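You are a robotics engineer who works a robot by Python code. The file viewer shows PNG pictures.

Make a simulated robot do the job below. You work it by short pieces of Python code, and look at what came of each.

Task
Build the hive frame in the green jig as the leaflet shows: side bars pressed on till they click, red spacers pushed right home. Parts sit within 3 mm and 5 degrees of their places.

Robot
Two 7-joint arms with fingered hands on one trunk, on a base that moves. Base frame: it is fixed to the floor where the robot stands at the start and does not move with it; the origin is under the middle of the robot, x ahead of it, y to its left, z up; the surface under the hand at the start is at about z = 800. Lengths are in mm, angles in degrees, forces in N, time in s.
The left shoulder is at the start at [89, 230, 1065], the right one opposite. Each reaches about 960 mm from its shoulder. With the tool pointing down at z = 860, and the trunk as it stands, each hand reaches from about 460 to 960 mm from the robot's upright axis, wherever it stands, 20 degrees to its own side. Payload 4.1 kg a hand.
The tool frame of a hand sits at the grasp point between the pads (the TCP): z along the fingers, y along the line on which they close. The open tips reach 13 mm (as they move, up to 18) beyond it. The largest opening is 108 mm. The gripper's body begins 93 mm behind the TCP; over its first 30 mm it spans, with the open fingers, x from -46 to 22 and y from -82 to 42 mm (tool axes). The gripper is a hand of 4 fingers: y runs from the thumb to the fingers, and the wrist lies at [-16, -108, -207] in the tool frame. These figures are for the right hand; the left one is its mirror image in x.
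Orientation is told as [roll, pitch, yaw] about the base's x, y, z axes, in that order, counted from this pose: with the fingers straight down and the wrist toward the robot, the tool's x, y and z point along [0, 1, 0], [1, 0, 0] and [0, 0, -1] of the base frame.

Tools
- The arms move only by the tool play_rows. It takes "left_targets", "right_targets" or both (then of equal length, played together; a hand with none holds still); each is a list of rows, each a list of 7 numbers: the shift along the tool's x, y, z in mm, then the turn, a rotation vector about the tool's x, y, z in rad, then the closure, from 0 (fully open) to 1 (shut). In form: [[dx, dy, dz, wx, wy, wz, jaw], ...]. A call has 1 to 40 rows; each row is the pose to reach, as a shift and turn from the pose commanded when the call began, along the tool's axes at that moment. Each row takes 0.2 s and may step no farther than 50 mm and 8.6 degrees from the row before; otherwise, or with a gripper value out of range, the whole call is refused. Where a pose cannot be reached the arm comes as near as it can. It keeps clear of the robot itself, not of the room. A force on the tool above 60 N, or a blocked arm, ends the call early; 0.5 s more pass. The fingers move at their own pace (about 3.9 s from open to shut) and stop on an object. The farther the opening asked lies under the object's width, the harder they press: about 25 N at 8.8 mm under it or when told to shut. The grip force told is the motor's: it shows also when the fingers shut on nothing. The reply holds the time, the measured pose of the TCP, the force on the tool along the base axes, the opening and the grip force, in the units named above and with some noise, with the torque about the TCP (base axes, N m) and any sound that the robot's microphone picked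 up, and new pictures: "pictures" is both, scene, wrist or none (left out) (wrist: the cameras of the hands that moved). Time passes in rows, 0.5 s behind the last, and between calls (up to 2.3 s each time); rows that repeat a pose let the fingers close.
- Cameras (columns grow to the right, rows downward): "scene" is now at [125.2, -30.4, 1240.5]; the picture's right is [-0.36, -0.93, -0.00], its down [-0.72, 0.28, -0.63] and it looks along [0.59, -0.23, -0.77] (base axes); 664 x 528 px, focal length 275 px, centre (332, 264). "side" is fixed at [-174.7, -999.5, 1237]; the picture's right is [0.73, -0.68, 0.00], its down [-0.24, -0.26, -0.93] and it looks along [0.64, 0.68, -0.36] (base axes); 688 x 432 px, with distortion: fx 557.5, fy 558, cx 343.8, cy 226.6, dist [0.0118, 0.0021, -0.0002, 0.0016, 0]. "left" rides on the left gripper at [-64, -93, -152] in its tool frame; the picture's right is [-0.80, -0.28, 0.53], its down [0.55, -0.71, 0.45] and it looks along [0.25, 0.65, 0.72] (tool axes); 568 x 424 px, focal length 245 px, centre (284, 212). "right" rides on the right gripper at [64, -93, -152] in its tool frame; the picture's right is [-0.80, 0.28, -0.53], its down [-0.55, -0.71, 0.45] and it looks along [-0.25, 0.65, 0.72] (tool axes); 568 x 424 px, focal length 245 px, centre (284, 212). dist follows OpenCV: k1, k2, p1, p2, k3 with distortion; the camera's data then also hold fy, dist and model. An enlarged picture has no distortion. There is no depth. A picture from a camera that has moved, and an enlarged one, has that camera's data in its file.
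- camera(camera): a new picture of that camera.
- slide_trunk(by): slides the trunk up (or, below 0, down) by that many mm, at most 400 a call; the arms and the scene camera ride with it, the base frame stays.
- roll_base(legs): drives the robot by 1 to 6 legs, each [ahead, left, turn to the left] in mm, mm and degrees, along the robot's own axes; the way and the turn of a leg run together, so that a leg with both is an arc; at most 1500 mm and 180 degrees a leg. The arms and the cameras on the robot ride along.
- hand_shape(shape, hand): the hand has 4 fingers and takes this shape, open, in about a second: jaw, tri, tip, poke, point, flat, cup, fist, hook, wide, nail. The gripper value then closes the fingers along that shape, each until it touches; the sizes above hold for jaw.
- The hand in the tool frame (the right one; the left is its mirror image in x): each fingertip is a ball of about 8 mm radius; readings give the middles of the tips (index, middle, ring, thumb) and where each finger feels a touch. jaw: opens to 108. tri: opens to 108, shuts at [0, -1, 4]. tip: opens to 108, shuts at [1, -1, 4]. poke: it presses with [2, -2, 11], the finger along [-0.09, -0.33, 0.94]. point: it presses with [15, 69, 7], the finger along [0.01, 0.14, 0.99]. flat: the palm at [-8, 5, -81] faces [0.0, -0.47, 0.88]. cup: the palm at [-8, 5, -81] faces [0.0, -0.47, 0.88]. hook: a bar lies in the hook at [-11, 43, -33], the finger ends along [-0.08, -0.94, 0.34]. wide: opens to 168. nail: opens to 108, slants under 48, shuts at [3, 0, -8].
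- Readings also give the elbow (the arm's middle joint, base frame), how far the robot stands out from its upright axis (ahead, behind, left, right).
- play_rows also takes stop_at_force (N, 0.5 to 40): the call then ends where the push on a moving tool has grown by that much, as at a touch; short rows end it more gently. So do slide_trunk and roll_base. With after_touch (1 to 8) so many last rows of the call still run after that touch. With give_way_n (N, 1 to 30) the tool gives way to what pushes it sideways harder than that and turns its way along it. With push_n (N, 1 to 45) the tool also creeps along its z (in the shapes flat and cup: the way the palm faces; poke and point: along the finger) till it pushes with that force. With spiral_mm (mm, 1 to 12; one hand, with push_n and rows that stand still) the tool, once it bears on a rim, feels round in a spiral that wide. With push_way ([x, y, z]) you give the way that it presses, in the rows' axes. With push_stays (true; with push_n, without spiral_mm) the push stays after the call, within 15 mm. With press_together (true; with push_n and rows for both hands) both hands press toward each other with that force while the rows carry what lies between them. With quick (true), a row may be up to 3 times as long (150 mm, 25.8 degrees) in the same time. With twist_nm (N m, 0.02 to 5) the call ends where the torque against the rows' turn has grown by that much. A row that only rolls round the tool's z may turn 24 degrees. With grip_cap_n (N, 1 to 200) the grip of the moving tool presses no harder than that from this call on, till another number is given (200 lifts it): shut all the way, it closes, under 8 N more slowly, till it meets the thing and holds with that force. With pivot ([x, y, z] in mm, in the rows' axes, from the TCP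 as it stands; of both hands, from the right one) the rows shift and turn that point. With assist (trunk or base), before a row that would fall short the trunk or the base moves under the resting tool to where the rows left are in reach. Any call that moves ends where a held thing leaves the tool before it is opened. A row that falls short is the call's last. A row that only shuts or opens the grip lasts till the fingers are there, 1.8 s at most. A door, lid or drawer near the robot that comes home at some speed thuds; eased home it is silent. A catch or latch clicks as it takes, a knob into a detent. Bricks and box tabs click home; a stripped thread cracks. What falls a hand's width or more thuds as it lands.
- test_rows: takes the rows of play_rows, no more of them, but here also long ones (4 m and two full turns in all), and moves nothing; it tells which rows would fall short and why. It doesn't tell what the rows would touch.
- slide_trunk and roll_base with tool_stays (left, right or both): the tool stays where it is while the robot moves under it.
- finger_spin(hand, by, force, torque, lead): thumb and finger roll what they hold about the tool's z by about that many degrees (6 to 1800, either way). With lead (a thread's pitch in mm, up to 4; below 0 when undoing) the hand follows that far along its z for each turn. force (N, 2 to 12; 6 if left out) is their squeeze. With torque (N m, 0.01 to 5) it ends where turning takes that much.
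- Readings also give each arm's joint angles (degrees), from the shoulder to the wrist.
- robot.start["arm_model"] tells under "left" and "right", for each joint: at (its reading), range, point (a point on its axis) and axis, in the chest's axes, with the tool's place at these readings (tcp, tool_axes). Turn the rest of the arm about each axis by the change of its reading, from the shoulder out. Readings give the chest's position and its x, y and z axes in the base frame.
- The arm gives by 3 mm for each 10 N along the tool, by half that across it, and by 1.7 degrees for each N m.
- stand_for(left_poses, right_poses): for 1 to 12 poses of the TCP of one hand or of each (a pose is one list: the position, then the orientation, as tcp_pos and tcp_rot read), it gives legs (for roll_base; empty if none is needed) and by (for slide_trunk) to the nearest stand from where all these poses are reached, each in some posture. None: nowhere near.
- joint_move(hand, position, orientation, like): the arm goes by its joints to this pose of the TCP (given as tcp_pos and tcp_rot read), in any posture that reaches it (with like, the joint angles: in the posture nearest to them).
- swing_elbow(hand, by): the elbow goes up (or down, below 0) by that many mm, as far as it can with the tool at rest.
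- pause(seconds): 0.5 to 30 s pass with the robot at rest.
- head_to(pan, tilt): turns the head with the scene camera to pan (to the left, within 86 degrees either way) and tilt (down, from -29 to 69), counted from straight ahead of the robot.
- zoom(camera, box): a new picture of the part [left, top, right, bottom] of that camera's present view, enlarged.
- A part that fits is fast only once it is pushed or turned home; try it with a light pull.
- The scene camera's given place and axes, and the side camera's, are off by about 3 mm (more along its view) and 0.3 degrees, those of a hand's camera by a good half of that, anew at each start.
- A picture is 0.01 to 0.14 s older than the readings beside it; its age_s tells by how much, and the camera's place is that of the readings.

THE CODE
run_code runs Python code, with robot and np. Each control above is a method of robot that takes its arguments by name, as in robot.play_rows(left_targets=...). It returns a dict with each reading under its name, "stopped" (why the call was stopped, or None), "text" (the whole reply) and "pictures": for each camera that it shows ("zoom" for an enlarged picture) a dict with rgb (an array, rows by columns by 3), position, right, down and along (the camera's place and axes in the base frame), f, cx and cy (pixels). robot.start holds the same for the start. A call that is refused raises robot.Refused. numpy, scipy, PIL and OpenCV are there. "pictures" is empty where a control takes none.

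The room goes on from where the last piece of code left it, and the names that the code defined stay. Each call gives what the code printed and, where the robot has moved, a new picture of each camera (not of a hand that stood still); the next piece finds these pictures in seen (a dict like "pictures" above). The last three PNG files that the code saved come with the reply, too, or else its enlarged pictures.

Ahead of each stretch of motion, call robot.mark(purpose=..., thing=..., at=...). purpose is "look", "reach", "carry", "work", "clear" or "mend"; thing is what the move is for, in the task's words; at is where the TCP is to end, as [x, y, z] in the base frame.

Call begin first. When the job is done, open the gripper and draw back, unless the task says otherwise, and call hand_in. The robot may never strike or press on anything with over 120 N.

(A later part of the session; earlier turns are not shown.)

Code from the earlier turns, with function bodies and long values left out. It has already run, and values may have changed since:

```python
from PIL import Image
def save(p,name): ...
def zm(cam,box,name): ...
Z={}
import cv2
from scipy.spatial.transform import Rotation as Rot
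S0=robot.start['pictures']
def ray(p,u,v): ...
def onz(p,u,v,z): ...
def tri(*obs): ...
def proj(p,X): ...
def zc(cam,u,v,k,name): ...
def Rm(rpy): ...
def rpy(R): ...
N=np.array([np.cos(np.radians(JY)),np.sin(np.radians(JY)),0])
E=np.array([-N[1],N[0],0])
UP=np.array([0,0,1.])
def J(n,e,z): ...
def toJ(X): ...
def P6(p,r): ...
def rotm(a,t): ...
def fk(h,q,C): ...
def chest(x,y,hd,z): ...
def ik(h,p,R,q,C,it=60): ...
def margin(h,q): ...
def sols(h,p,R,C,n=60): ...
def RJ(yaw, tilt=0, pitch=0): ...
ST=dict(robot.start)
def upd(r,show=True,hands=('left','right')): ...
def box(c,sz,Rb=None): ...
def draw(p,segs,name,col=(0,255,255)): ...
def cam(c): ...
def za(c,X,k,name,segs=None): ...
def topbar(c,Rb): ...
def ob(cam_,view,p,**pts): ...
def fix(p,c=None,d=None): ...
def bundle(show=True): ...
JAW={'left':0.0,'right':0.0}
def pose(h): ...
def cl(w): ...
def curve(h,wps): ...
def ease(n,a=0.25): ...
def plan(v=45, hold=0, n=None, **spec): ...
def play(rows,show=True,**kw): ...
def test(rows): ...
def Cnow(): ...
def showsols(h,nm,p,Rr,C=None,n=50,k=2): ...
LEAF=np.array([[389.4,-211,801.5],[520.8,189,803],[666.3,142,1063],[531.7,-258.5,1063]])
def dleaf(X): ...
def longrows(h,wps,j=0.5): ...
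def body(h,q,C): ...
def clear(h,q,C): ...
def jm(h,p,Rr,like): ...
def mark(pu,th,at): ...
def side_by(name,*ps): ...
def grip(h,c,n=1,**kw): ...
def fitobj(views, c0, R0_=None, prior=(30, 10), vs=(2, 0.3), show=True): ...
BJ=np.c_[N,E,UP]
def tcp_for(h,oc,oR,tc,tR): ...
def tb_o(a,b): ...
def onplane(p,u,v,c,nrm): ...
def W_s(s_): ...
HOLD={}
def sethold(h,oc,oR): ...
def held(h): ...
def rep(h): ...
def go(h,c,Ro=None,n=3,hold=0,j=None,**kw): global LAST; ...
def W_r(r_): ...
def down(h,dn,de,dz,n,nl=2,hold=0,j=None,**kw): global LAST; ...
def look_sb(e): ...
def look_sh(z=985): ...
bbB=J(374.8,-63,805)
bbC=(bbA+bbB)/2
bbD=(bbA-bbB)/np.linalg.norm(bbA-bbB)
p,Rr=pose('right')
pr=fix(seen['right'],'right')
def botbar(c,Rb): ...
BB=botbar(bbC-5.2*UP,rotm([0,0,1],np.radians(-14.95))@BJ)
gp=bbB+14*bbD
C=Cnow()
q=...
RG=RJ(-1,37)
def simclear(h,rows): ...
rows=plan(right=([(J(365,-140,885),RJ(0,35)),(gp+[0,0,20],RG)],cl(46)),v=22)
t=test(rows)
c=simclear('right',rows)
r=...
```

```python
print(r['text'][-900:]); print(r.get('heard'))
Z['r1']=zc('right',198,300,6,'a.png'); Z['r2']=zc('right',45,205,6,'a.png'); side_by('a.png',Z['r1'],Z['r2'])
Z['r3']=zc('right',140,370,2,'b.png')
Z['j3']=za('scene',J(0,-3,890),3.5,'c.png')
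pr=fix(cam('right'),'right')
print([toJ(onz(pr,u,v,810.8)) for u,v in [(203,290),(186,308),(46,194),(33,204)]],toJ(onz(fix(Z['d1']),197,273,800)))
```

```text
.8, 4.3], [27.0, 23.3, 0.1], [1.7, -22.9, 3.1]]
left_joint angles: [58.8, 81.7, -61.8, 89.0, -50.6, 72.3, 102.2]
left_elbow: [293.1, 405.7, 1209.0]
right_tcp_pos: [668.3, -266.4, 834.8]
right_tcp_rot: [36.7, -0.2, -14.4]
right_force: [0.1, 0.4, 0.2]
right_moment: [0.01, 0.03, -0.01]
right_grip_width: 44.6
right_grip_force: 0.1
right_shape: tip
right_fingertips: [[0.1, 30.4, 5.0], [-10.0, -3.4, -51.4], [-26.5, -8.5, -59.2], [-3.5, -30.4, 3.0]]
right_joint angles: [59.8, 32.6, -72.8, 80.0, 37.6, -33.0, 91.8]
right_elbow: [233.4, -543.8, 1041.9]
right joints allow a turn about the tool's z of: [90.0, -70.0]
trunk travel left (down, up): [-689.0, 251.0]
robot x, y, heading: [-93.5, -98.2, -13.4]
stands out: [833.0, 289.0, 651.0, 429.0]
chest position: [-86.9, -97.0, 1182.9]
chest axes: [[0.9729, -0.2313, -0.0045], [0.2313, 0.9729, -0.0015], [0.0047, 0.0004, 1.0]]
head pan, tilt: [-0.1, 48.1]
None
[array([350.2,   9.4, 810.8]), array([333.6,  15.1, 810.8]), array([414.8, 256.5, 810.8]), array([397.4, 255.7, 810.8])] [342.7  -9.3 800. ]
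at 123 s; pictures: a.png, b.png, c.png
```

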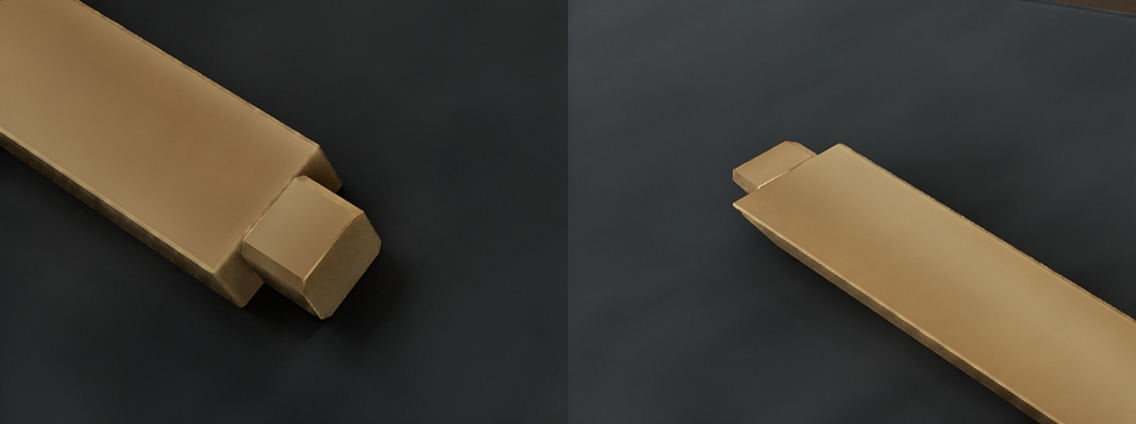

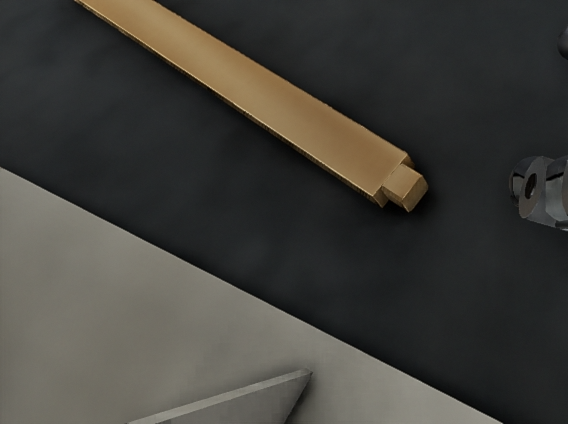

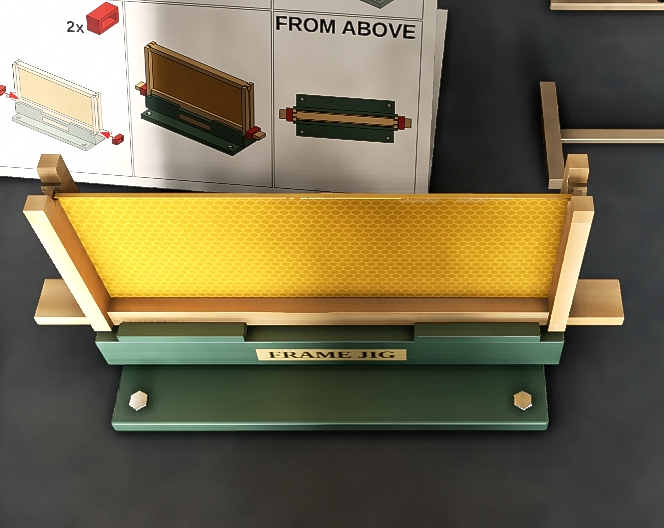

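```python
a,b=Z['r1'],Z['r2']
views=[('right',[(Z['r3'],'w',J(279.2,8.6,802),(313,373)),(a,'o',(10,-129,11),(319,144)),(a,'o',(-10,-129,11),(214,274)),(a,'o',(-10,-129,0),(244,308)),(a,'o',(10,-129,0),(342,186)),(b,'o',(10,129,11),(842-568,143)),(b,'o',(-10,129,11),(733-568,205))][1:]),
       ('side',[(Z['d1'],'o',(0,-140,0),(198,273))])]
bc,bR=fitobj(views,np.array([374,135,799.8]),rotm([0,0,1],np.radians(-15)),prior=(20,20,.3,.05,.05,5),vs=(1.2,.2))
bbD=bR[:,1]; bbB=bc-129*bbD; print(toJ(bbB),toJ(bc+129*bbD))
ps=fix(Z['stand'],'side'); la=(LEAF[1]-LEAF[0]); la/=np.linalg.norm(la)
G=np.array([J(279.2,8.6,802),onplane(ps,287,195,J(279.2,8.6,802),la),J(105,23,802)]); print(toJ(G))
GP=np.array([G[0]*u+G[1]*v+G[2]*(1-u-v) for u in np.linspace(0,1,25) for v in np.linspace(0,1,25) if u+v<=1.0001])
def body(h,q,C):
    x,Rx,P,A=fk(h,q,C); sx=1 if h=='right' else -1
    fe=P[4]+A[4]*((P[5]-P[4])@A[4]); pts=[];rad=[]
    def seg(a,b,r,n=6):
        for s in np.linspace(0,1,n): pts.append(a+(b-a)*s); rad.append(r)
    seg(P[2],P[3],65); seg(P[3],P[4],60,3); seg(P[4],fe,48,8); seg(fe,P[5],48,3); seg(P[5]+A[6]*12,x+Rx@[-16*sx,-30,-105],45,5)
    seg(x+Rx@[64*sx,-93,-152]-Rx@np.array([-.25*sx,.65,.72])*10,x+Rx@[0,-75,-160],25,3)
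    seg(x+Rx@[0,-30,3],x+Rx@[-3*sx,-50,-60],15,3)
    return np.array(pts),np.array(rad)
def clear(h,q,C):
    p,r=body(h,q,C); dg=np.linalg.norm(p[:,None]-GP[None],axis=2).min(1); return (np.minimum(dleaf(p),dg)-r).min()
def drawbody(pc,h,name):
    p,r=body(h,np.array(ST[h+'_joint angles']),Cnow()); im=pc['rgb'].copy(); pf=fix(pc)
    for x,rr in zip(p,r):
        u,v=proj(pf,x)[0]; d=(x-pf['position'])@pf['along']
        if d>50: cv2.circle(im,(int(u),int(v)),int(rr*pf['f']/d),(0,255,255),1)
    Image.fromarray(im).save(name)
drawbody(za('scene',J(200,-200,980),3,'a.png'),'right','a.png')
C0_=Cnow(); gp=bbB+9*bbD; gp[2]=812.5
for fw,lt in ((0,0),(50,0),(50,-100),(50,-200)):
  C=(C0_[0]+fw*N+lt*E,C0_[1])
  for tilt,skew in ((37,15),(42,15),(42,22),(42,30),(37,30)):
    s=[q for q in sols('right',gp,RJ(-15+skew,tilt),C,70) if q[5]<0 and q[2]<0 and margin('right',q)>10]
    o=sorted([(round(fk('right',q,C)[2][3][2]),round(clear('right',q,C)),round(q[5])) for q in s])
    print(fw,lt,tilt,skew,o[::max(1,len(o)//6)])
```

```text
centre [379.03 128.63 799.66] rot(n,e,z) [ 0.  -0.   0.4] sd [1.11 1.41 0.3  0.05 0.05 0.22] 
 views [ 8.3  -1.74  0.36  0.2   0.18  0.01 -0.07 -0.05  0.    0.01 -0.02 -0.  ] 
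 res [[2.1, 2.0], [-0.1, 0.5], [-2.6, -0.3], [0.9, -3.9], [0.3, 0.3], [-0.4, -0.2], [-1.2, -0.8]]
[346.5   3.8 799.7] [411.6 253.5 799.7]
[[279.2   8.6 802. ]
 [236.6  11.6 953.4]
 [105.   23.  802. ]]
0 0 37 15 [(896, -38, -60), (896, -37, -60), (897, -37, -61), (897, -37, -61), (911, -35, -54), (915, -34, -53), (915, -34, -52), (945, -26, -47), (994, -12, -38), (1013, -5, -35), (1210, 19, -7)]
0 0 42 15 [(892, -27, -57), (898, -25, -52), (991, 3, -32), (998, 6, -31), (1082, 22, -17), (1101, 22, -14), (1143, 22, -7), (1176, 22, -6)]
0 0 42 22 [(905, -8, -62), (930, -4, -46), (1046, 25, -20), (1080, 25, -11), (1100, 25, -3), (1192, 25, -2), (1195, 25, -6), (1196, 26, -7)]
0 0 42 30 [(920, 13, -59), (949, 14, -46), (981, 16, -37), (1086, 26, -12), (1173, 15, -2), (1174, 17, -3), (1190, 26, -16)]
0 0 37 30 [(921, -5, -65), (922, -2, -61), (1004, 5, -36), (1013, 7, -34), (1032, 9, -29), (1092, 24, -15), (1206, 23, -11), (1206, 24, -11), (1210, 26, -15), (1211, 26, -17)]
50 0 37 15 [(867, -38, -64), (867, -37, -65), (869, -37, -66), (888, -32, -57), (973, -7, -44), (1051, 19, -34), (1104, 19, -28), (1116, 19, -27)]
50 0 42 15 [(866, -27, -64), (885, -18, -52), (948, 1, -41), (989, 15, -35), (1045, 22, -29), (1103, 22, -22)]
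50 0 42 22 [(870, -8, -63), (871, -8, -62), (903, -1, -50), (924, 3, -45), (943, 8, -41), (1006, 25, -29), (1141, 25, -6), (1206, 25, -13)]
50 0 42 30 [(884, 11, -70), (885, 11, -70), (932, 18, -46), (942, 19, -43), (1101, 26, -1), (1197, 26, -4), (1223, 26, -20)]
50 0 37 30 [(885, -3, -70), (885, -2, -67), (901, 0, -59), (912, 1, -55), (921, 2, -53), (1076, 26, -20), (1103, 26, -14), (1107, 26, -13), (1128, 26, -6), (1218, 26, -2), (1218, 26, -1)]
50 -100 37 15 [(896, -33, -56), (898, -31, -56), (899, -31, -56), (942, -13, -49), (981, 0, -45), (991, 4, -43), (1121, 19, -29)]
50 -100 42 15 [(886, -24, -54), (891, -19, -52), (932, -1, -44), (951, 7, -42), (1003, 22, -36), (1070, 22, -29)]
50 -100 42 22 [(893, -7, -56), (922, 5, -45), (949, 14, -40), (955, 16, -39), (961, 18, -38), (998, 25, -32), (1001, 25, -31), (1088, 25, -18), (1090, 25, -17), (1111, 25, -14), (1145, 25, -9)]
50 -100 42 30 [(987, 26, -32), (1001, 26, -29), (1008, 26, -28), (1045, 26, -20), (1088, 26, -9), (1097, 26, -6), (1101, 26, -2), (1192, 26, -2), (1197, 26, -9), (1200, 26, -11), (1206, 26, -15)]
50 -100 37 30 [(909, -1, -59), (943, 7, -47), (968, 13, -42), (979, 16, -40), (990, 19, -37), (1013, 25, -33), (1059, 26, -24), (1091, 26, -18), (1098, 26, -16), (1218, 26, -10), (1219, 26, -10)]
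50 -200 37 15 [(949, -19, -47), (1036, 18, -37), (1098, 19, -29), (1101, 19, -29), (1131, 19, -24)]
50 -200 42 15 [(952, 2, -41), (955, 3, -41), (959, 5, -40), (966, 8, -40), (968, 10, -39), (980, 15, -38), (1042, 22, -31), (1070, 22, -27), (1156, 22, -16), (1164, 22, -15)]
50 -200 42 22 [(944, 4, -42), (986, 25, -33), (1018, 25, -28), (1027, 25, -27), (1041, 25, -24), (1129, 25, -6), (1183, 25, -1)]
50 -200 42 30 [(955, 18, -43), (965, 21, -39), (997, 26, -31), (1026, 26, -24), (1033, 26, -22), (1042, 26, -20), (1058, 26, -16), (1094, 26, -2), (1174, 26, -10)]
50 -200 37 30 [(957, 2, -47), (964, 5, -45), (988, 13, -38), (1004, 19, -35), (1043, 26, -27), (1052, 26, -25), (1107, 26, -11), (1123, 26, -4), (1123, 26, -3)]
at 123 s; pictures: a.png
```

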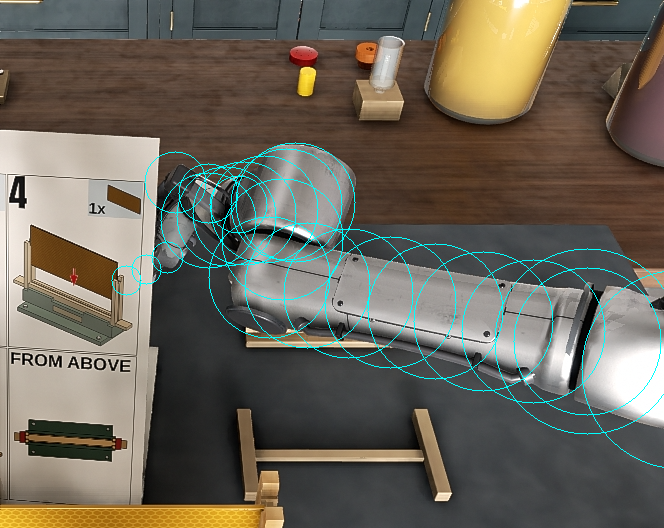

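```python
bc,bR=fitobj(views[:1],np.array([374,135,799.8]),rotm([0,0,1],np.radians(-15)),prior=(20,20,.3,.05,.05,5),vs=(1.2,.2))
bbD=bR[:,1]; bbB=bc-129*bbD; print(toJ(bbB),toJ(bc+129*bbD))
gp=bbB+13*bbD; gp[2]=812.5; RG=RJ(5,41)
mark('reach','bottom bar',gp)
r=upd(robot.swing_elbow(hand='right',by=55),True,['right']); print(toJ(r['right_elbow']))
rows=plan(right=([(gp+[0,0,18],RG)],None),n=8); t=test(rows); c=simclear('right',rows)
c2=simclear('right',plan(right=([(gp+[0,0,18],RG),(gp,RG)],None),n=8))
if 'short' not in t['text'] and min(c,c2)>15:
    r=play(rows,stop_at_force=4); print(r['right_fingertips'],toJ(r['right_elbow']),clear('right',np.array(r['right_joint angles']),Cnow()))
BB=botbar(bc,bR)
Z['r1']=za('right',gp,2.5,'a.png'); draw(fix(Z['r1']),BB,'a.png'); Z['d1']=za('side',gp+[0,0,15],6,'b.png'); draw(fix(Z['d1']),BB,'b.png')
```

```text
centre [374.1  136.7  799.77] rot(n,e,z) [ 0.   -0.    0.53] sd [1.58 1.28 0.3  0.05 0.05 0.2 ] 
 views [-0.02 -0.38 -0.41  0.02 -0.01  0.01] 
 res [[1.8, 1.8], [-0.4, 0.8], [-2.6, -0.4], [0.9, -4.2], [0.2, 0.2], [-0.2, 0.0]]
[341.9  11.8 799.8] [406.3 261.6 799.8]
t 124.5 stopped: None
  right J [378.2 -50.9 834.4] rot [36.8, -0.2, -14.5] F(n,e,z) [ 0.3 -0.2  0. ] M [0.04, -0.03, -0.01] w 44.6 gf 0.0 q [ 69.  36. -91.  79.  32. -23. 112.]
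[  37.5 -422.2 1098.8]
8 rows: every row is in reach
right fingertips at the last pose, as now bent (base frame): [[685.0, -187.0, 826.0], [644.0, -226.0, 862.0], [637.0, -243.0, 857.0], [623.0, -181.0, 826.0]]
[36, 32, 28, 24, 21, 17, 14, 13] [ 68.  30. -90.  77.  30. -20. 112.]
[33, 25, 18, 14, 12, 13, 19, 21] [ 66.  28. -89.  75.  29. -19. 112.]
at 124 s; pictures: scene, side, a.png, b.png
```

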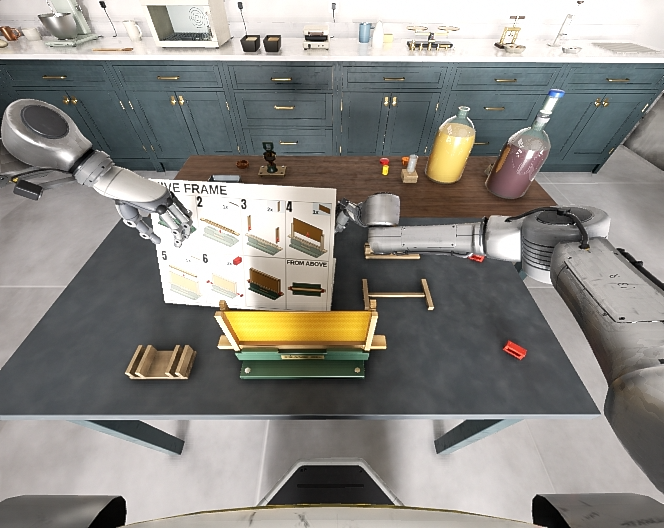

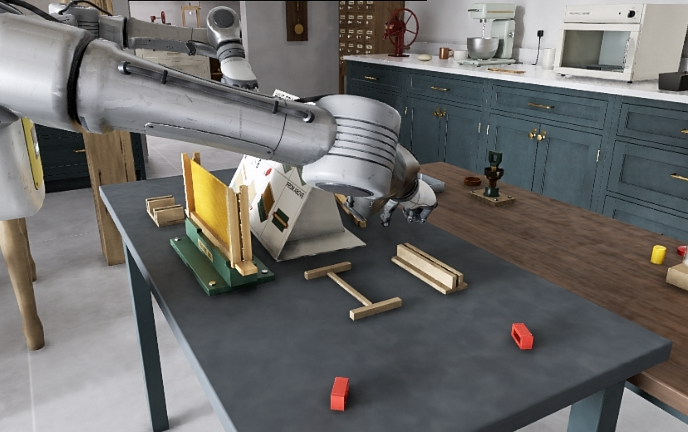

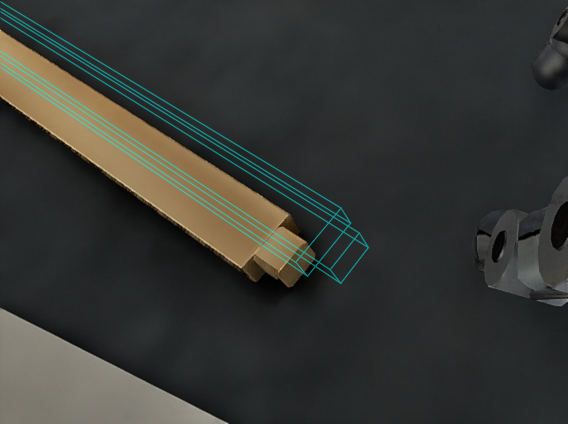

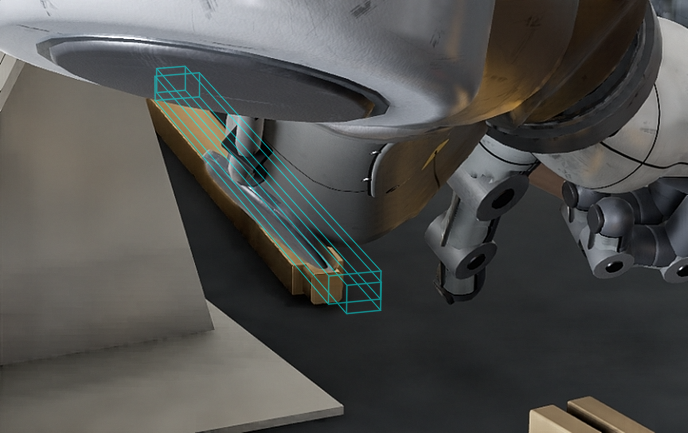

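```python
a0=zc('right',180,300,6,'a.png')
r=upd(robot.pause(seconds=1.0),False); print(r['t'],r.get('heard'))
Z['r1']=zc('right',180,300,6,'a.png'); side_by('a.png',a0,Z['r1']); Z['r2']=zc('right',45,205,6,'b.png')
Z['d1']=za('side',gp+[0,0,15],6,'c.png')
```

```text
125.5 None
at 125 s; pictures: scene, side, a.png, b.png, c.png
```

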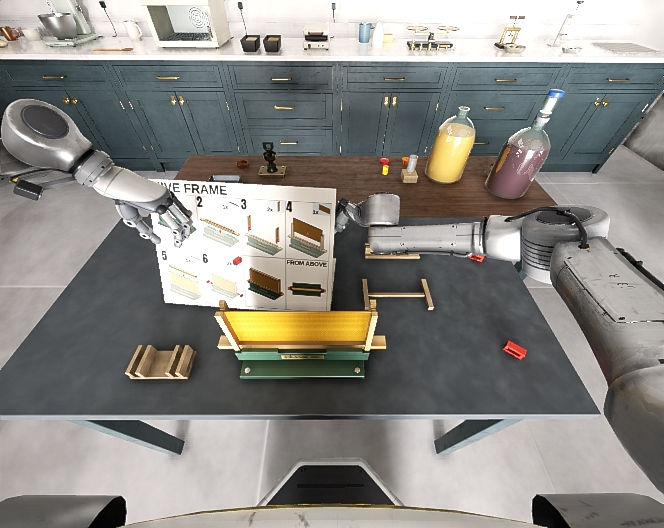

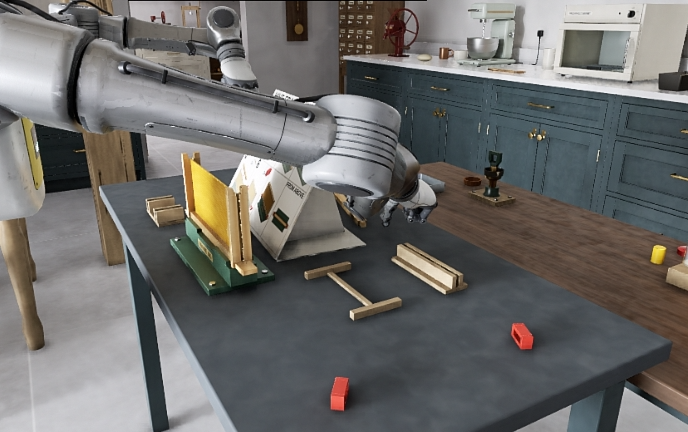

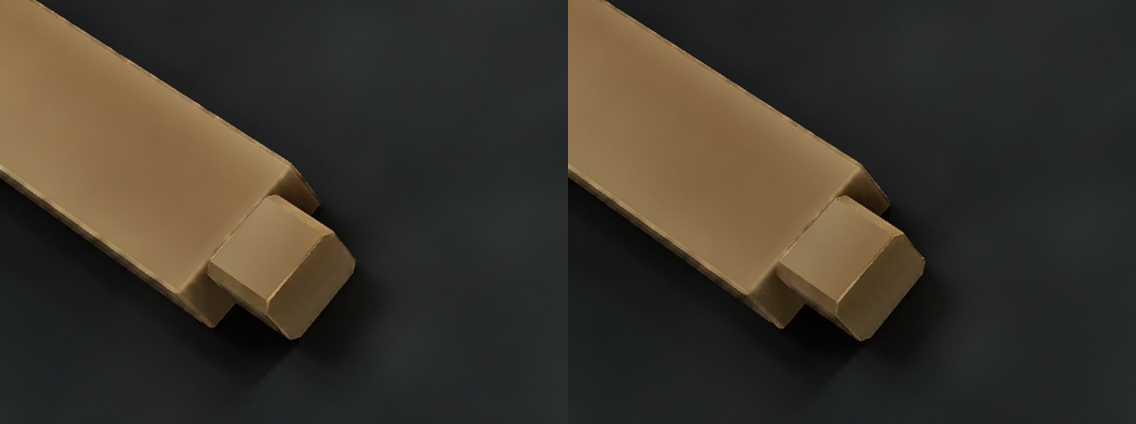

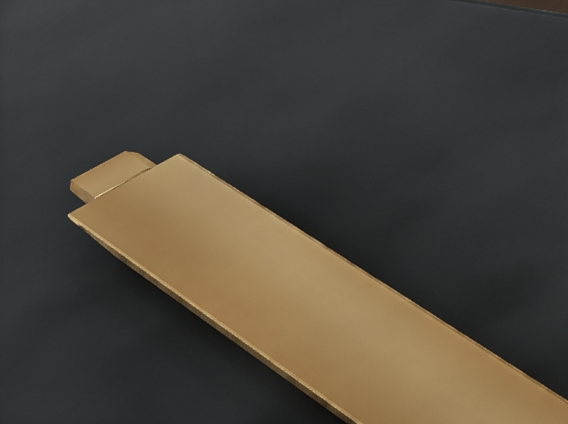

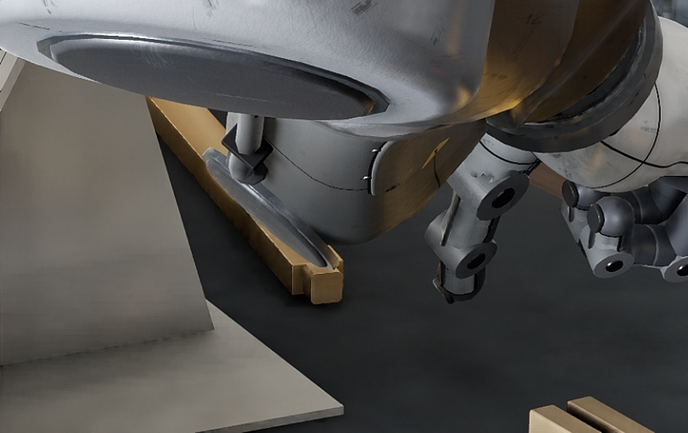

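```python
a,b=Z['r1'],Z['r2']
views=[('right',[(a,'o',(10,-129,12),(860-568,164)),(a,'o',(-10,-129,12),(746-568,293)),(a,'o',(-10,-129,0),(781-568,329)),(a,'o',(10,-129,0),(890-568,205)),(b,'o',(10,129,12),(179,153)),(b,'o',(-10,129,12),(68,215))]),
       ('side',[(Z['d1'],'o',(0,-140,0),(327,303)),(Z['d1'],'o',(-10,-129,0),(292,294)),(Z['d1'],'o',(-10,-129,12),(293,264))])]
bc,bR=fitobj(views,np.array([366,155,799.8]),rotm([0,0,1],np.radians(-15)),prior=(20,20,.5,.05,.05,5),vs=(1.2,.2))
bbD=bR[:,1]; bbB=bc-129*bbD; bbA=bc+129*bbD; print(toJ(bbB),toJ(bbA))
def clear2(h,q,C):
    p,r=body(h,q,C); dg=np.linalg.norm(p[:,None]-GP[None],axis=2).min(1); d=np.minimum(dleaf(p),dg)-r
    return [round(d[:20].min()),round(d[20:25].min()),round(d[25:28].min()),round(d[28:].min())]  # arm, wrist, camera, thumb
C0_=Cnow(); gp=bbB+10*bbD; gp[2]=812.5
for fw,lt in ((0,0),(40,-100)):
  C=(C0_[0]+fw*N+lt*E,C0_[1])
  for tilt,skew,off in ((42,15,10),(42,22,12),(42,30,14),(42,10,-5),(45,15,-4)):
    gp=bbB+off*bbD; gp[2]=812.5
    s=[q for q in sols('right',gp,RJ(-15+skew,tilt),C,70) if q[5]<0 and q[2]<0 and margin('right',q)>10]
    o=sorted([(round(fk('right',q,C)[2][3][2]),clear2('right',q,C),round(q[5])) for q in s]); o=[x for x in o if x[0]>1000]
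    print(fw,lt,tilt,skew,off,o[::max(1,len(o)//4)])
gp=bbA-12*bbD; gp[2]=812.5
for fw,lt in ((0,250),(0,350),(40,300),(40,400)):
  C=(C0_[0]+fw*N+lt*E,C0_[1])
  for tilt,skew in ((37,0),(37,-15),(30,-15)):
    s=[q for q in sols('left',gp,RJ(-15+skew,-tilt),C,70) if q[2]<0 and margin('left',q)>10]
    o=sorted([(round(fk('left',q,C)[2][3][2]),clear2('left',q,C),round(q[5]),round(q[6])) for q in s]); o=[x for x in o if x[0]>1000]
    print('L',fw,lt,tilt,skew,o[::max(1,len(o)//4)])
print(toJ(onz(fix(cam('scene'),'scene'),130,215,800)),toJ(onz(fix(S0['scene'],'scene'),70,195,800)))
```

```text
centre [368.48 152.71 799.34] rot(n,e,z) [ 0.01 -0.    0.52] sd [0.9  1.03 0.46 0.05 0.05 0.2 ] 
 views [ 0.26 -1.   -1.39  0.06  0.    0.01 -0.   -0.03  0.    0.01 -0.   -0.  ] 
 res [[0.8, -0.3], [-1.5, 1.3], [0.1, 0.6], [0.5, -2.6], [1.5, -0.1], [-1.3, 0.2], [-0.0, -0.8], [0.3, 0.4], [-0.4, -0.1]]
[336.2  27.8 799.3] [400.7 277.6 799.4]
0 0 42 15 10 [(1003, [-13, 19, 11, 13], -31), (1029, [-2, 19, 11, 13], -27), (1069, [13, 19, 11, 13], -21), (1078, [13, 19, 11, 13], -20), (1093, [13, 19, 11, 13], -18), (1102, [13, 19, 11, 13], -17), (1109, [13, 19, 11, 13], -16)]
0 0 42 22 12 [(1025, [-2, 37, 19, 16], -25), (1056, [14, 37, 19, 16], -18), (1083, [32, 37, 19, 16], -12), (1088, [32, 37, 19, 16], -10), (1104, [32, 37, 19, 16], -5)]
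0 0 42 30 14 [(1007, [-5, 46, 29, 20], -30), (1065, [7, 46, 29, 20], -16), (1095, [26, 46, 29, 20], -7), (1102, [46, 46, 29, 20], -2), (1103, [53, 46, 29, 20], 0)]
0 0 42 10 -5 [(1018, [0, 13, 5, 7], -33), (1022, [2, 13, 5, 7], -32), (1090, [8, 13, 5, 7], -25), (1181, [8, 12, 5, 7], -18)]
0 0 45 15 -4 [(1069, [30, 34, 12, 9], -17), (1077, [30, 34, 12, 9], -16), (1143, [30, 34, 12, 9], -9), (1162, [30, 34, 12, 9], -10)]
40 -100 42 15 10 [(1170, [13, 19, 11, 13], -19), (1182, [13, 19, 11, 13], -19)]
40 -100 42 22 12 [(1081, [32, 37, 19, 16], -19), (1148, [32, 37, 19, 16], -8), (1152, [32, 37, 19, 16], -8), (1171, [32, 37, 19, 16], -7), (1172, [32, 37, 19, 16], -7), (1183, [32, 37, 20, 16], -7)]
40 -100 42 30 14 [(1023, [16, 46, 29, 20], -25), (1088, [53, 46, 29, 20], -9), (1189, [17, 46, 29, 20], -2), (1189, [22, 46, 29, 20], -4), (1196, [35, 46, 29, 20], -11)]
40 -100 42 10 -5 [(1039, [8, 13, 5, 7], -38), (1055, [8, 13, 5, 7], -36), (1060, [8, 13, 5, 7], -36), (1186, [8, 12, 5, 7], -26)]
40 -100 45 15 -4 [(1001, [24, 34, 12, 9], -33), (1040, [30, 34, 12, 9], -29), (1043, [30, 34, 12, 9], -28), (1173, [30, 34, 12, 9], -20), (1193, [30, 34, 12, 9], -20)]
L 0 250 37 0 [(1022, [6, 75, 48, 160], -40, 24), (1071, [73, 75, 48, 160], 29, 156), (1122, [73, 75, 48, 160], 21, 131), (1154, [11, 75, 48, 160], -19, -4)]
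L 0 250 37 -15 [(1024, [21, 114, 65, 172], -66, -13), (1033, [28, 114, 65, 172], -62, -11), (1041, [30, 114, 65, 172], -59, -11), (1041, [31, 114, 65, 172], -59, -11), (1082, [35, 114, 65, 172], -50, -16), (1101, [35, 114, 65, 172], -49, -22)]
L 0 250 30 -15 [(1010, [7, 89, 54, 167], -62, -5), (1040, [80, 90, 55, 167], 57, 145), (1073, [88, 90, 55, 167], 45, 140), (1114, [15, 90, 55, 167], -39, -11)]
L 0 350 37 0 [(1009, [8, 74, 48, 160], -40, 32), (1037, [9, 74, 48, 160], -33, 36), (1111, [9, 75, 48, 160], -17, 36), (1125, [73, 75, 48, 160], 14, 130), (1159, [10, 75, 48, 160], -14, 3), (1176, [21, 75, 48, 160], -25, -33)]
L 0 350 37 -15 [(1050, [35, 114, 65, 172], -54, -8), (1068, [38, 114, 65, 172], -49, -9), (1082, [38, 114, 65, 172], -47, -11), (1085, [38, 114, 65, 172], -46, -12), (1103, [37, 114, 65, 172], -47, -21)]
L 0 350 30 -15 [(1014, [6, 90, 55, 167], -63, -6), (1030, [16, 90, 55, 167], -54, 2), (1051, [17, 90, 55, 167], -47, 3), (1101, [88, 90, 55, 167], 36, 134), (1132, [16, 90, 54, 167], -34, -14)]
L 40 300 37 0 [(1025, [10, 74, 48, 160], -33, 45), (1111, [15, 75, 48, 160], -14, 57), (1140, [67, 75, 48, 160], 5, 114), (1187, [12, 74, 48, 160], 3, 52), (1209, [37, 75, 48, 160], -17, -43)]
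L 40 300 37 -15 [(1007, [111, 114, 65, 172], 54, 157), (1052, [44, 114, 65, 172], -42, 6), (1059, [111, 114, 65, 172], 40, 148), (1089, [45, 114, 65, 172], -36, 1)]
L 40 300 30 -15 [(1024, [20, 89, 54, 167], -47, 14), (1072, [21, 90, 55, 167], -37, 15), (1114, [88, 90, 55, 167], 28, 142), (1119, [88, 90, 55, 167], 27, 140), (1170, [84, 90, 55, 167], 23, 113)]
L 40 400 37 0 [(1007, [12, 75, 48, 160], -36, 52), (1113, [34, 75, 48, 160], -10, 83), (1123, [73, 75, 48, 160], 4, 138), (1198, [10, 75, 48, 160], 5, 43)]
L 40 400 37 -15 [(1011, [111, 114, 65, 172], 53, 159), (1040, [111, 114, 65, 172], 42, 156), (1053, [111, 114, 65, 172], 38, 153), (1068, [46, 114, 65, 172], -35, 12), (1122, [47, 114, 65, 172], -28, -1)]
L 40 400 30 -15 [(1009, [22, 90, 55, 167], -49, 19), (1039, [24, 89, 54, 167], -41, 22), (1078, [88, 90, 55, 167], 32, 159), (1094, [88, 90, 55, 167], 29, 154), (1146, [21, 90, 55, 167], -21, 12), (1168, [86, 90, 55, 167], 20, 113)]
[484.5 623.3 800. ] [478.6 647.8 800. ]
at 125 s; pictures: none, as the robot has not moved
```

```python
gp=bbB+13*bbD; gp[2]=813; RG=RJ(7,41.5)
def simclear(h,rows):
    p,Rr=pose(h); q=np.array(ST[h+'_joint angles']); C=Cnow(); o=[]
    for row in rows[h+'_targets']:
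        q,e=ik(h,p+Rr@row[:3],Rr@Rot.from_rotvec(row[3:6]).as_matrix(),q,C); o.append(clear2(h,q,C))
    print(np.min(o,0),o[-1],q.round()); return np.min(o)
pre=gp-30*bbD+4*UP
rows=plan(right=([(pre,RG)],None),n=7); t=test(rows); c=simclear('right',rows)
c2=simclear('right',plan(right=([(pre,RG),(gp,RG)],None),n=12))
mark('reach','bottom bar',gp)
if 'short' not in t['text'] and c>15:
    r=play(rows,stop_at_force=3); print(r['right_fingertips'],toJ(r['right_elbow']),clear2('right',np.array(r['right_joint angles']),Cnow()))
    simclear('right',plan(right=([(gp,RG)],None),n=6))
BB=botbar(bc,bR)
Z['r1']=za('right',gp,2.5,'a.png'); draw(fix(Z['r1']),BB,'a.png'); Z['d1']=za('side',gp+[0,0,60],3,'b.png'); drawbody(za('scene',J(200,-150,980),4,'c.png'),'right','c.png')
```

```text
7 rows: every row is in reach
right fingertips at the last pose, as now bent (base frame): [[669.0, -196.0, 813.0], [630.0, -236.0, 848.0], [624.0, -254.0, 843.0], [607.0, -192.0, 812.0]]
[39 49 12 10] [39, 49, 12, 10] [ 66.  31. -90.  79.  29. -17. 111.]
[16 36 12 11] [16, 36, 19, 16] [ 67.  27. -90.  74.  30. -17. 111.]
at 125 s; pictures: scene, side, a.png, b.png, c.png
```

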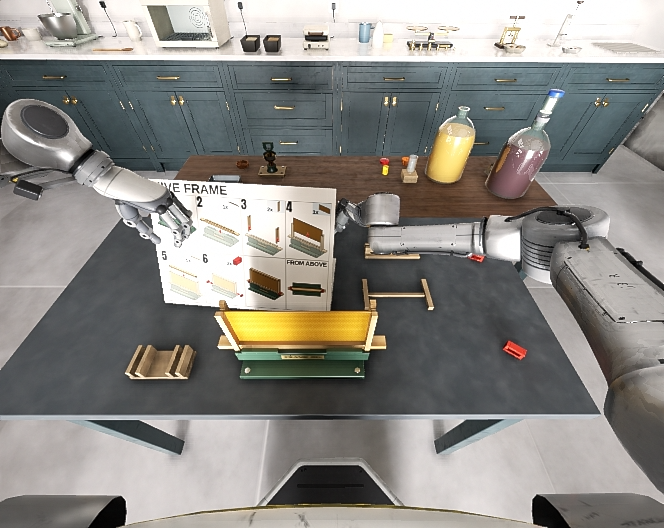

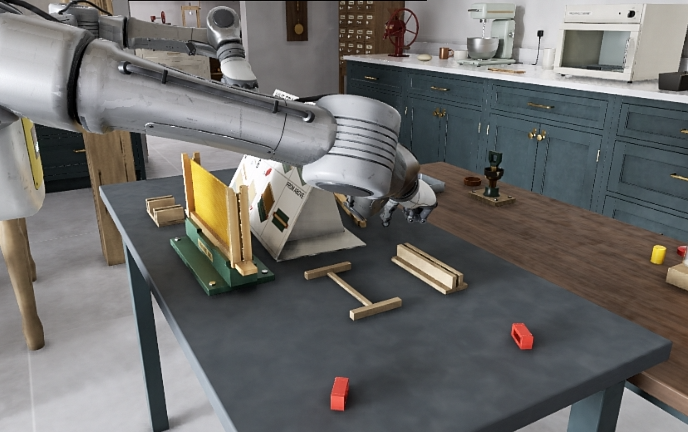

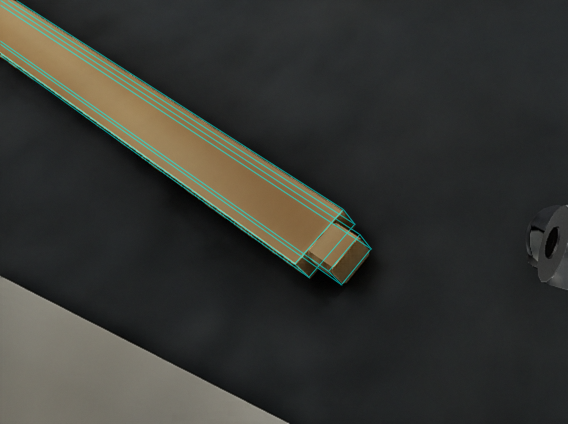

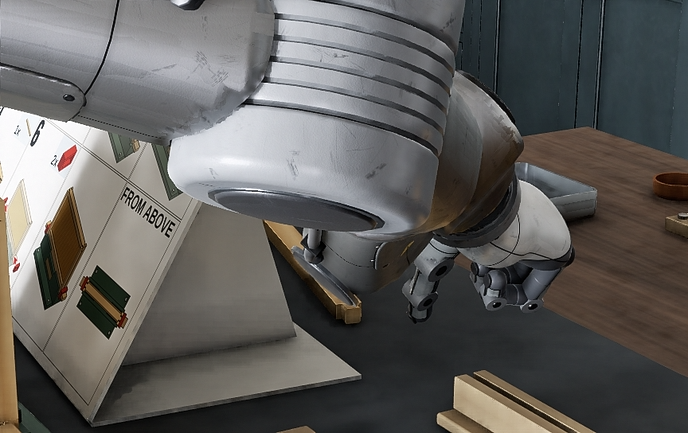

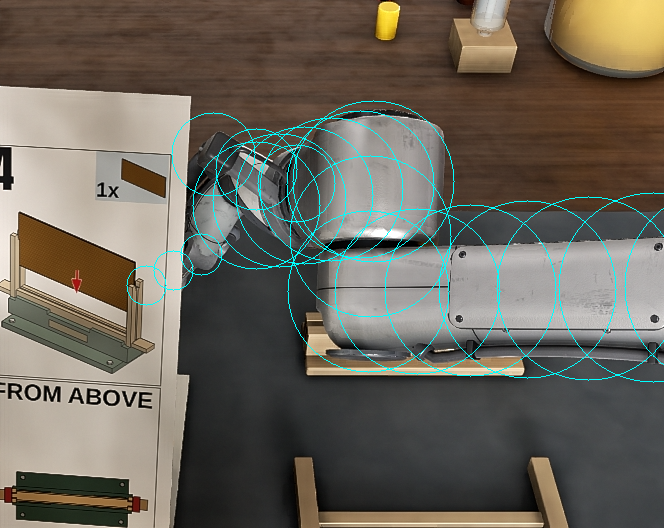

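```python
q=np.array(ST['right_joint angles']); x,Rx,P,A=fk('right',q,Cnow())
o,d=ray(fix(Z['d1']),328,275); M=np.eye(3)-np.outer(d,d); s=-(M@A[5])@(M@(P[5]-o))/((M@A[5])@(M@A[5])); print('disc along j6',s,np.linalg.norm(M@(P[5]+s*A[5]-o)),A[5]@BJ,toJ(P[5]),toJ(P[5]+s*A[5]),toJ(x))
SD=s
def disc(q):
    x,Rx,P,A=fk('right',q,Cnow()); c=P[5]+SD*A[5]; u=np.cross(A[5],UP); u/=np.linalg.norm(u); v=np.cross(A[5],u)
    pts=np.array([c+40*(np.cos(a)*u+np.sin(a)*v) for a in np.linspace(0,6.28,24)])
    return toJ(c),round(pts[:,2].min()),round(dleaf(pts).min())
print(disc(q))
pre=gp-30*E-1*N+4*UP
for p_ in (pre,gp):
    q,e=ik('right',p_,RG,q,Cnow()); print(q.round(),clear2('right',q,Cnow()),disc(q),toJ(fk('right',q,Cnow())[2][3]))
s=[q for q in sols('right',gp,RG,Cnow(),300) if q[5]<0 and q[2]<0 and margin('right',q)>10]
for q in sorted(s,key=lambda q:fk('right',q,Cnow())[2][3][2])[::4]:
    z=fk('right',q,Cnow())[2][3][2]
    if z>1020: print(round(z),q.round(),clear2('right',q,Cnow()),disc(q))
```

```text
disc along j6 -99.80068644686602 6.5163867656175 [ 0.7 -0.   0.7] [ 263.  -182.1  992.4] [ 189.7 -177.9  924.7] [374.4 -47.  836.9]
(array([ 189.7, -177.9,  924.7]), 895, 73)
[ 67.  31. -91.  77.  30. -16. 110.] [41, 53, 18, 17] (array([ 173.7, -148.9,  896.2]), 866, 46) [  39.8 -396.4 1071.8]
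[ 67.  27. -90.  74.  30. -17. 111.] [16, 36, 19, 16] (array([ 174.8, -119.1,  892. ]), 862, 20) [  43.8 -370.3 1064.6]
1025 [ 60.  25. -77.  76.  39. -25.  91.] [-5, 36, 18, 16] (array([166.3, -92.5, 911.2]), 876, 4)
1056 [ 66.  27. -87.  75.  33. -19. 105.] [11, 36, 19, 16] (array([ 171.7, -112. ,  896.4]), 865, 13)
1065 [ 67.  27. -90.  74.  30. -17. 111.] [16, 36, 19, 16] (array([ 174.9, -119.4,  891.8]), 862, 20)
1083 [ 71.  27. -97.  72.  22. -13. 124.] [30, 36, 19, 16] (array([ 186. , -138.2,  882.9]), 856, 43)
1106 [  75.   27. -106.   67.   -3.   -6.  157.] [30, 36, 19, 16] (array([ 225.5, -177.5,  878.8]), 854, 103)
1196 [  92.   19. -122.   57. -130.   -4.  -54.] [20, 36, 19, 16] (array([ 312.5, -101.2, 1032.6]), 1006, 42)
1204 [  94.   16. -131.   55. -108.  -10.  -67.] [30, 36, 19, 16] (array([ 323.7, -119.2, 1024.6]), 995, 64)
at 125 s; pictures: none, as the robot has not moved
```

```python
rows=plan(right=([(pre,RG)],None),n=7); t=test(rows); c=simclear('right',rows)
if 'short' not in t['text'] and c>15:
    r=play(rows,stop_at_force=3); q=np.array(r['right_joint angles']); print(r['right_fingertips'],toJ(r['right_elbow']),clear2('right',q,Cnow()),disc(q))
    simclear('right',plan(right=([(gp,RG)],None),n=6))
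Z['r1']=za('right',gp,2.5,'a.png'); draw(fix(Z['r1']),BB,'a.png'); Z['d1']=za('side',gp+[0,0,60],3,'b.png'); drawbody(za('scene',J(200,-150,980),4,'c.png'),'right','c.png')
```

```text
7 rows: every row is in reach
right fingertips at the last pose, as now bent (base frame): [[675.0, -198.0, 813.0], [636.0, -239.0, 848.0], [630.0, -256.0, 843.0], [613.0, -195.0, 812.0]]
[41 53 18 17] [41, 53, 18, 17] [ 67.  31. -90.  77.  30. -16. 110.]
t 128.9 stopped: None
  right J [338.3  11.3 816.2] rot [41.7, 0.0, -6.6] F(n,e,z) [-1.2  0.  -0.9] M [0.0, -0.01, 0.02] w 44.6 gf 0.0 q [ 66.  31. -89.  78.  30. -18. 109.]
  * right joints allow a turn about the tool's z of [100.0, -60.0]
[[0.1, 30.4, 5.0], [-10.0, -3.4, -51.4], [-26.5, -8.5, -59.2], [-3.5, -30.4, 3.0]] [  34.8 -401.  1065.6] [36, 49, 14, 14] (array([ 169. , -144.5,  897.8]), 867, 41)
[15 36 18 16] [15, 36, 19, 16] [ 67.  27. -89.  74.  31. -18. 109.]
at 129 s; pictures: scene, right, side, a.png, b.png, c.png
```

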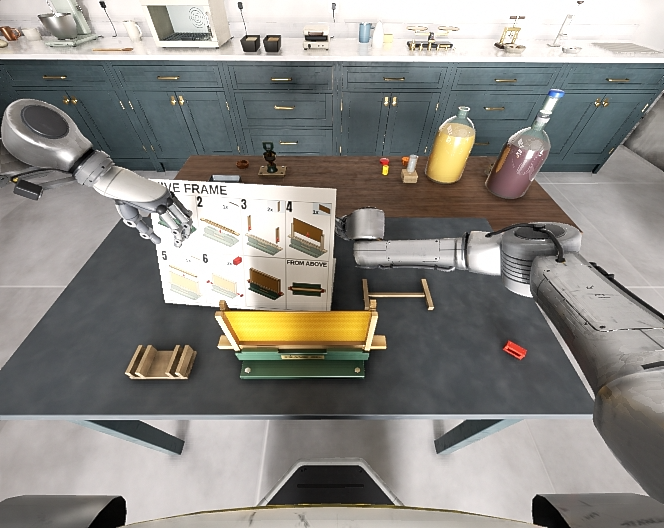

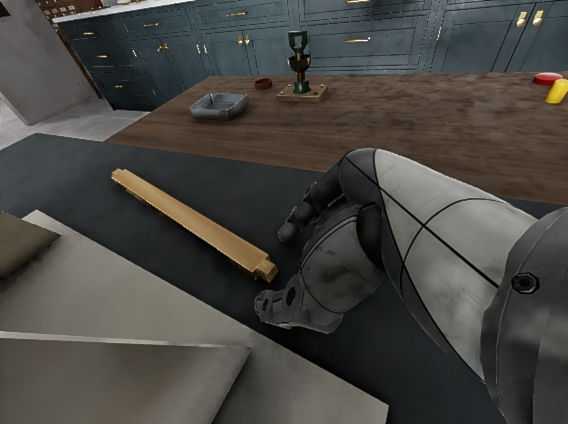

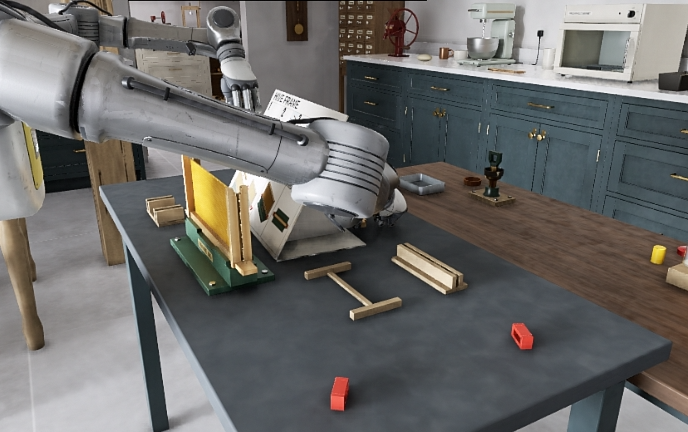

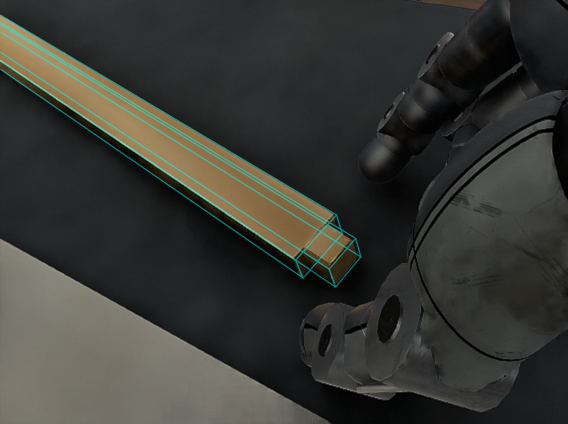

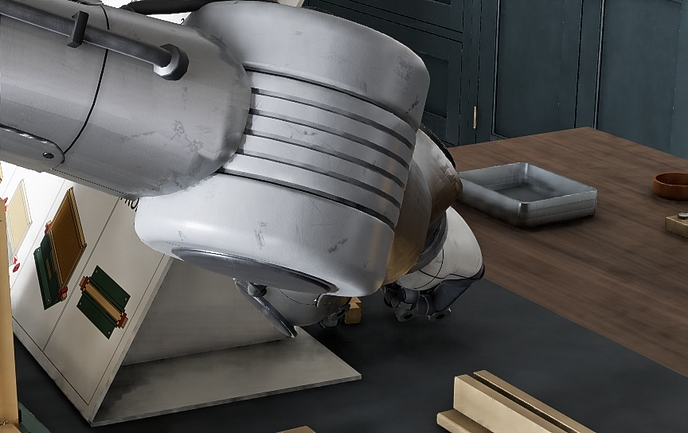

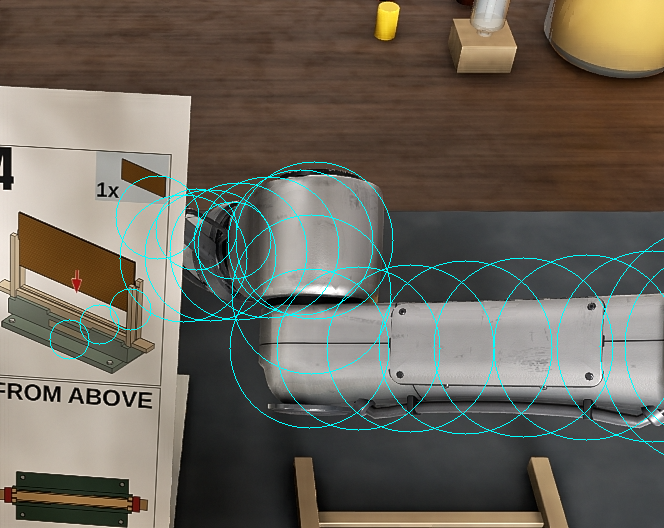

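```python
G[1]=J(220,13,1012); GP=np.array([G[0]*u+G[1]*v+G[2]*(1-u-v) for u in np.linspace(0,1,30) for v in np.linspace(0,1,30) if u+v<=1.0001])
rows=plan(right=([(gp+0.5*N,RG)],None),n=7); c=simclear('right',rows)
if c>12:
    r=play(rows,stop_at_force=3); q=np.array(r['right_joint angles']); print(clear2('right',q,Cnow()),disc(q))
    if not r['stopped']: r=grip('right',cl(8),grip_cap_n=10)
Z['r1']=za('right',gp,2.5,'a.png'); draw(fix(Z['r1']),BB,'a.png')
```

```text
[15 36 18 16] [15, 36, 18, 17] [ 67.  27. -89.  74.  31. -18. 109.]
t 130.9 stopped: stopped in row 7 (right hand): the force on the tool changed by as much as was asked; the commanded pose now lies on the row's line, as far along as the tool got
  right J [339.8  37.1 815. ] rot [41.7, 0.1, -6.6] F(n,e,z) [-0.   0.2  1.5] M [0.0, 0.01, -0.02] w 46.3 gf 0.0 q [ 67.  28. -89.  76.  31. -18. 109.]
  * right_touch [None, None, None, [-9.3, -34.3, 11.7]]
  * right joints allow a turn about the tool's z of [90.0, -60.0]
  * stopped in row 7 (right hand) the force on the tool changed by as much as was asked; the commanded pose now lies on the row's line, as far along as the tool got
[13, 33, 15, 15] (array([ 171.3, -118.6,  897.4]), 867, 17)
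at 131 s; pictures: scene, right, side, a.png
```

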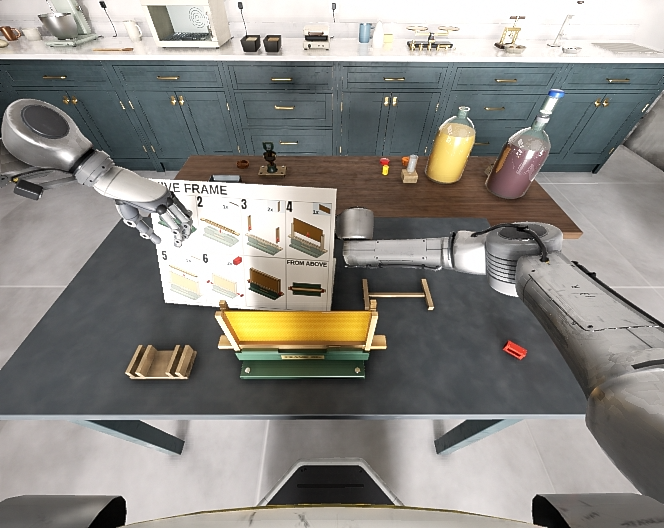

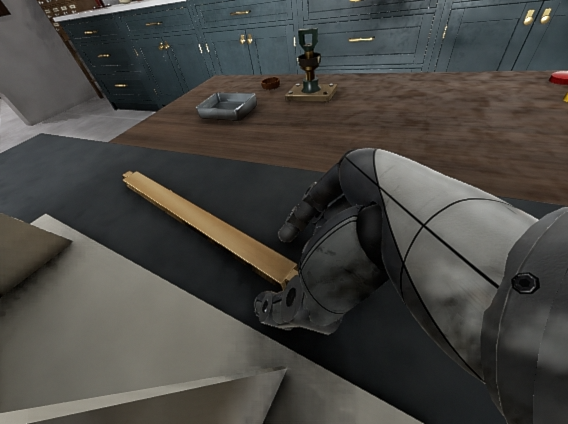

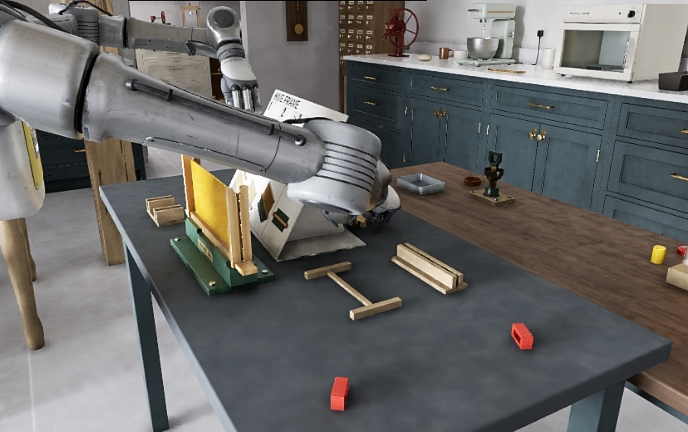

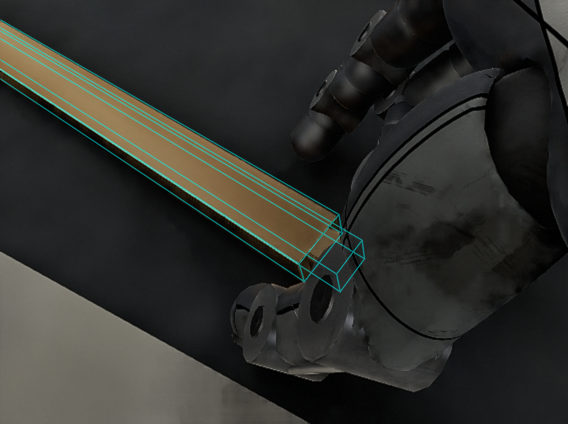

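```python
p,Rr=pose('right')
rows=[list((-UP*0.8*s+E*1.5*s)@Rr)+[0,0,0,cl(8)] for s in (0,0.3,0.6,1,1,1,1)]
r=play({'right_targets':rows},grip_cap_n=9); print(r['right_fingertips'])
Z['r1']=za('right',gp,2.5,'a.png'); draw(fix(Z['r1']),BB,'a.png')
p,Rr=pose('right'); print([toJ(p+Rr@t) for t in r['right_touch'] if t])
```

```text
t 133.6 stopped: None
  right J [340.1  38.6 814.2] rot [41.7, 0.1, -6.6] F(n,e,z) [-0.3 -0.9  1.5] M [-0.02, 0.07, -0.02] w 16.7 gf 8.6 q [ 66.  28. -89.  75.  31. -18. 109.]
  * left_mean force [0.01, 0.28, -0.14]
  * right_mean force [-0.35, -0.78, 2.51]
  * right_touch [[1.2, 7.9, 4.1], None, None, [-1.5, -14.0, 4.9]]
  * right joints allow a turn about the tool's z of [90.0, -60.0]
[[0.9, 13.3, 4.5], [-9.0, -2.8, -62.7], [-27.0, -5.5, -69.9], [-1.4, -18.4, 3.3]]
[array([347.5,  43.1, 811.9]), array([325.9,  39. , 809.6])]
at 134 s; pictures: scene, right, side, a.png
```

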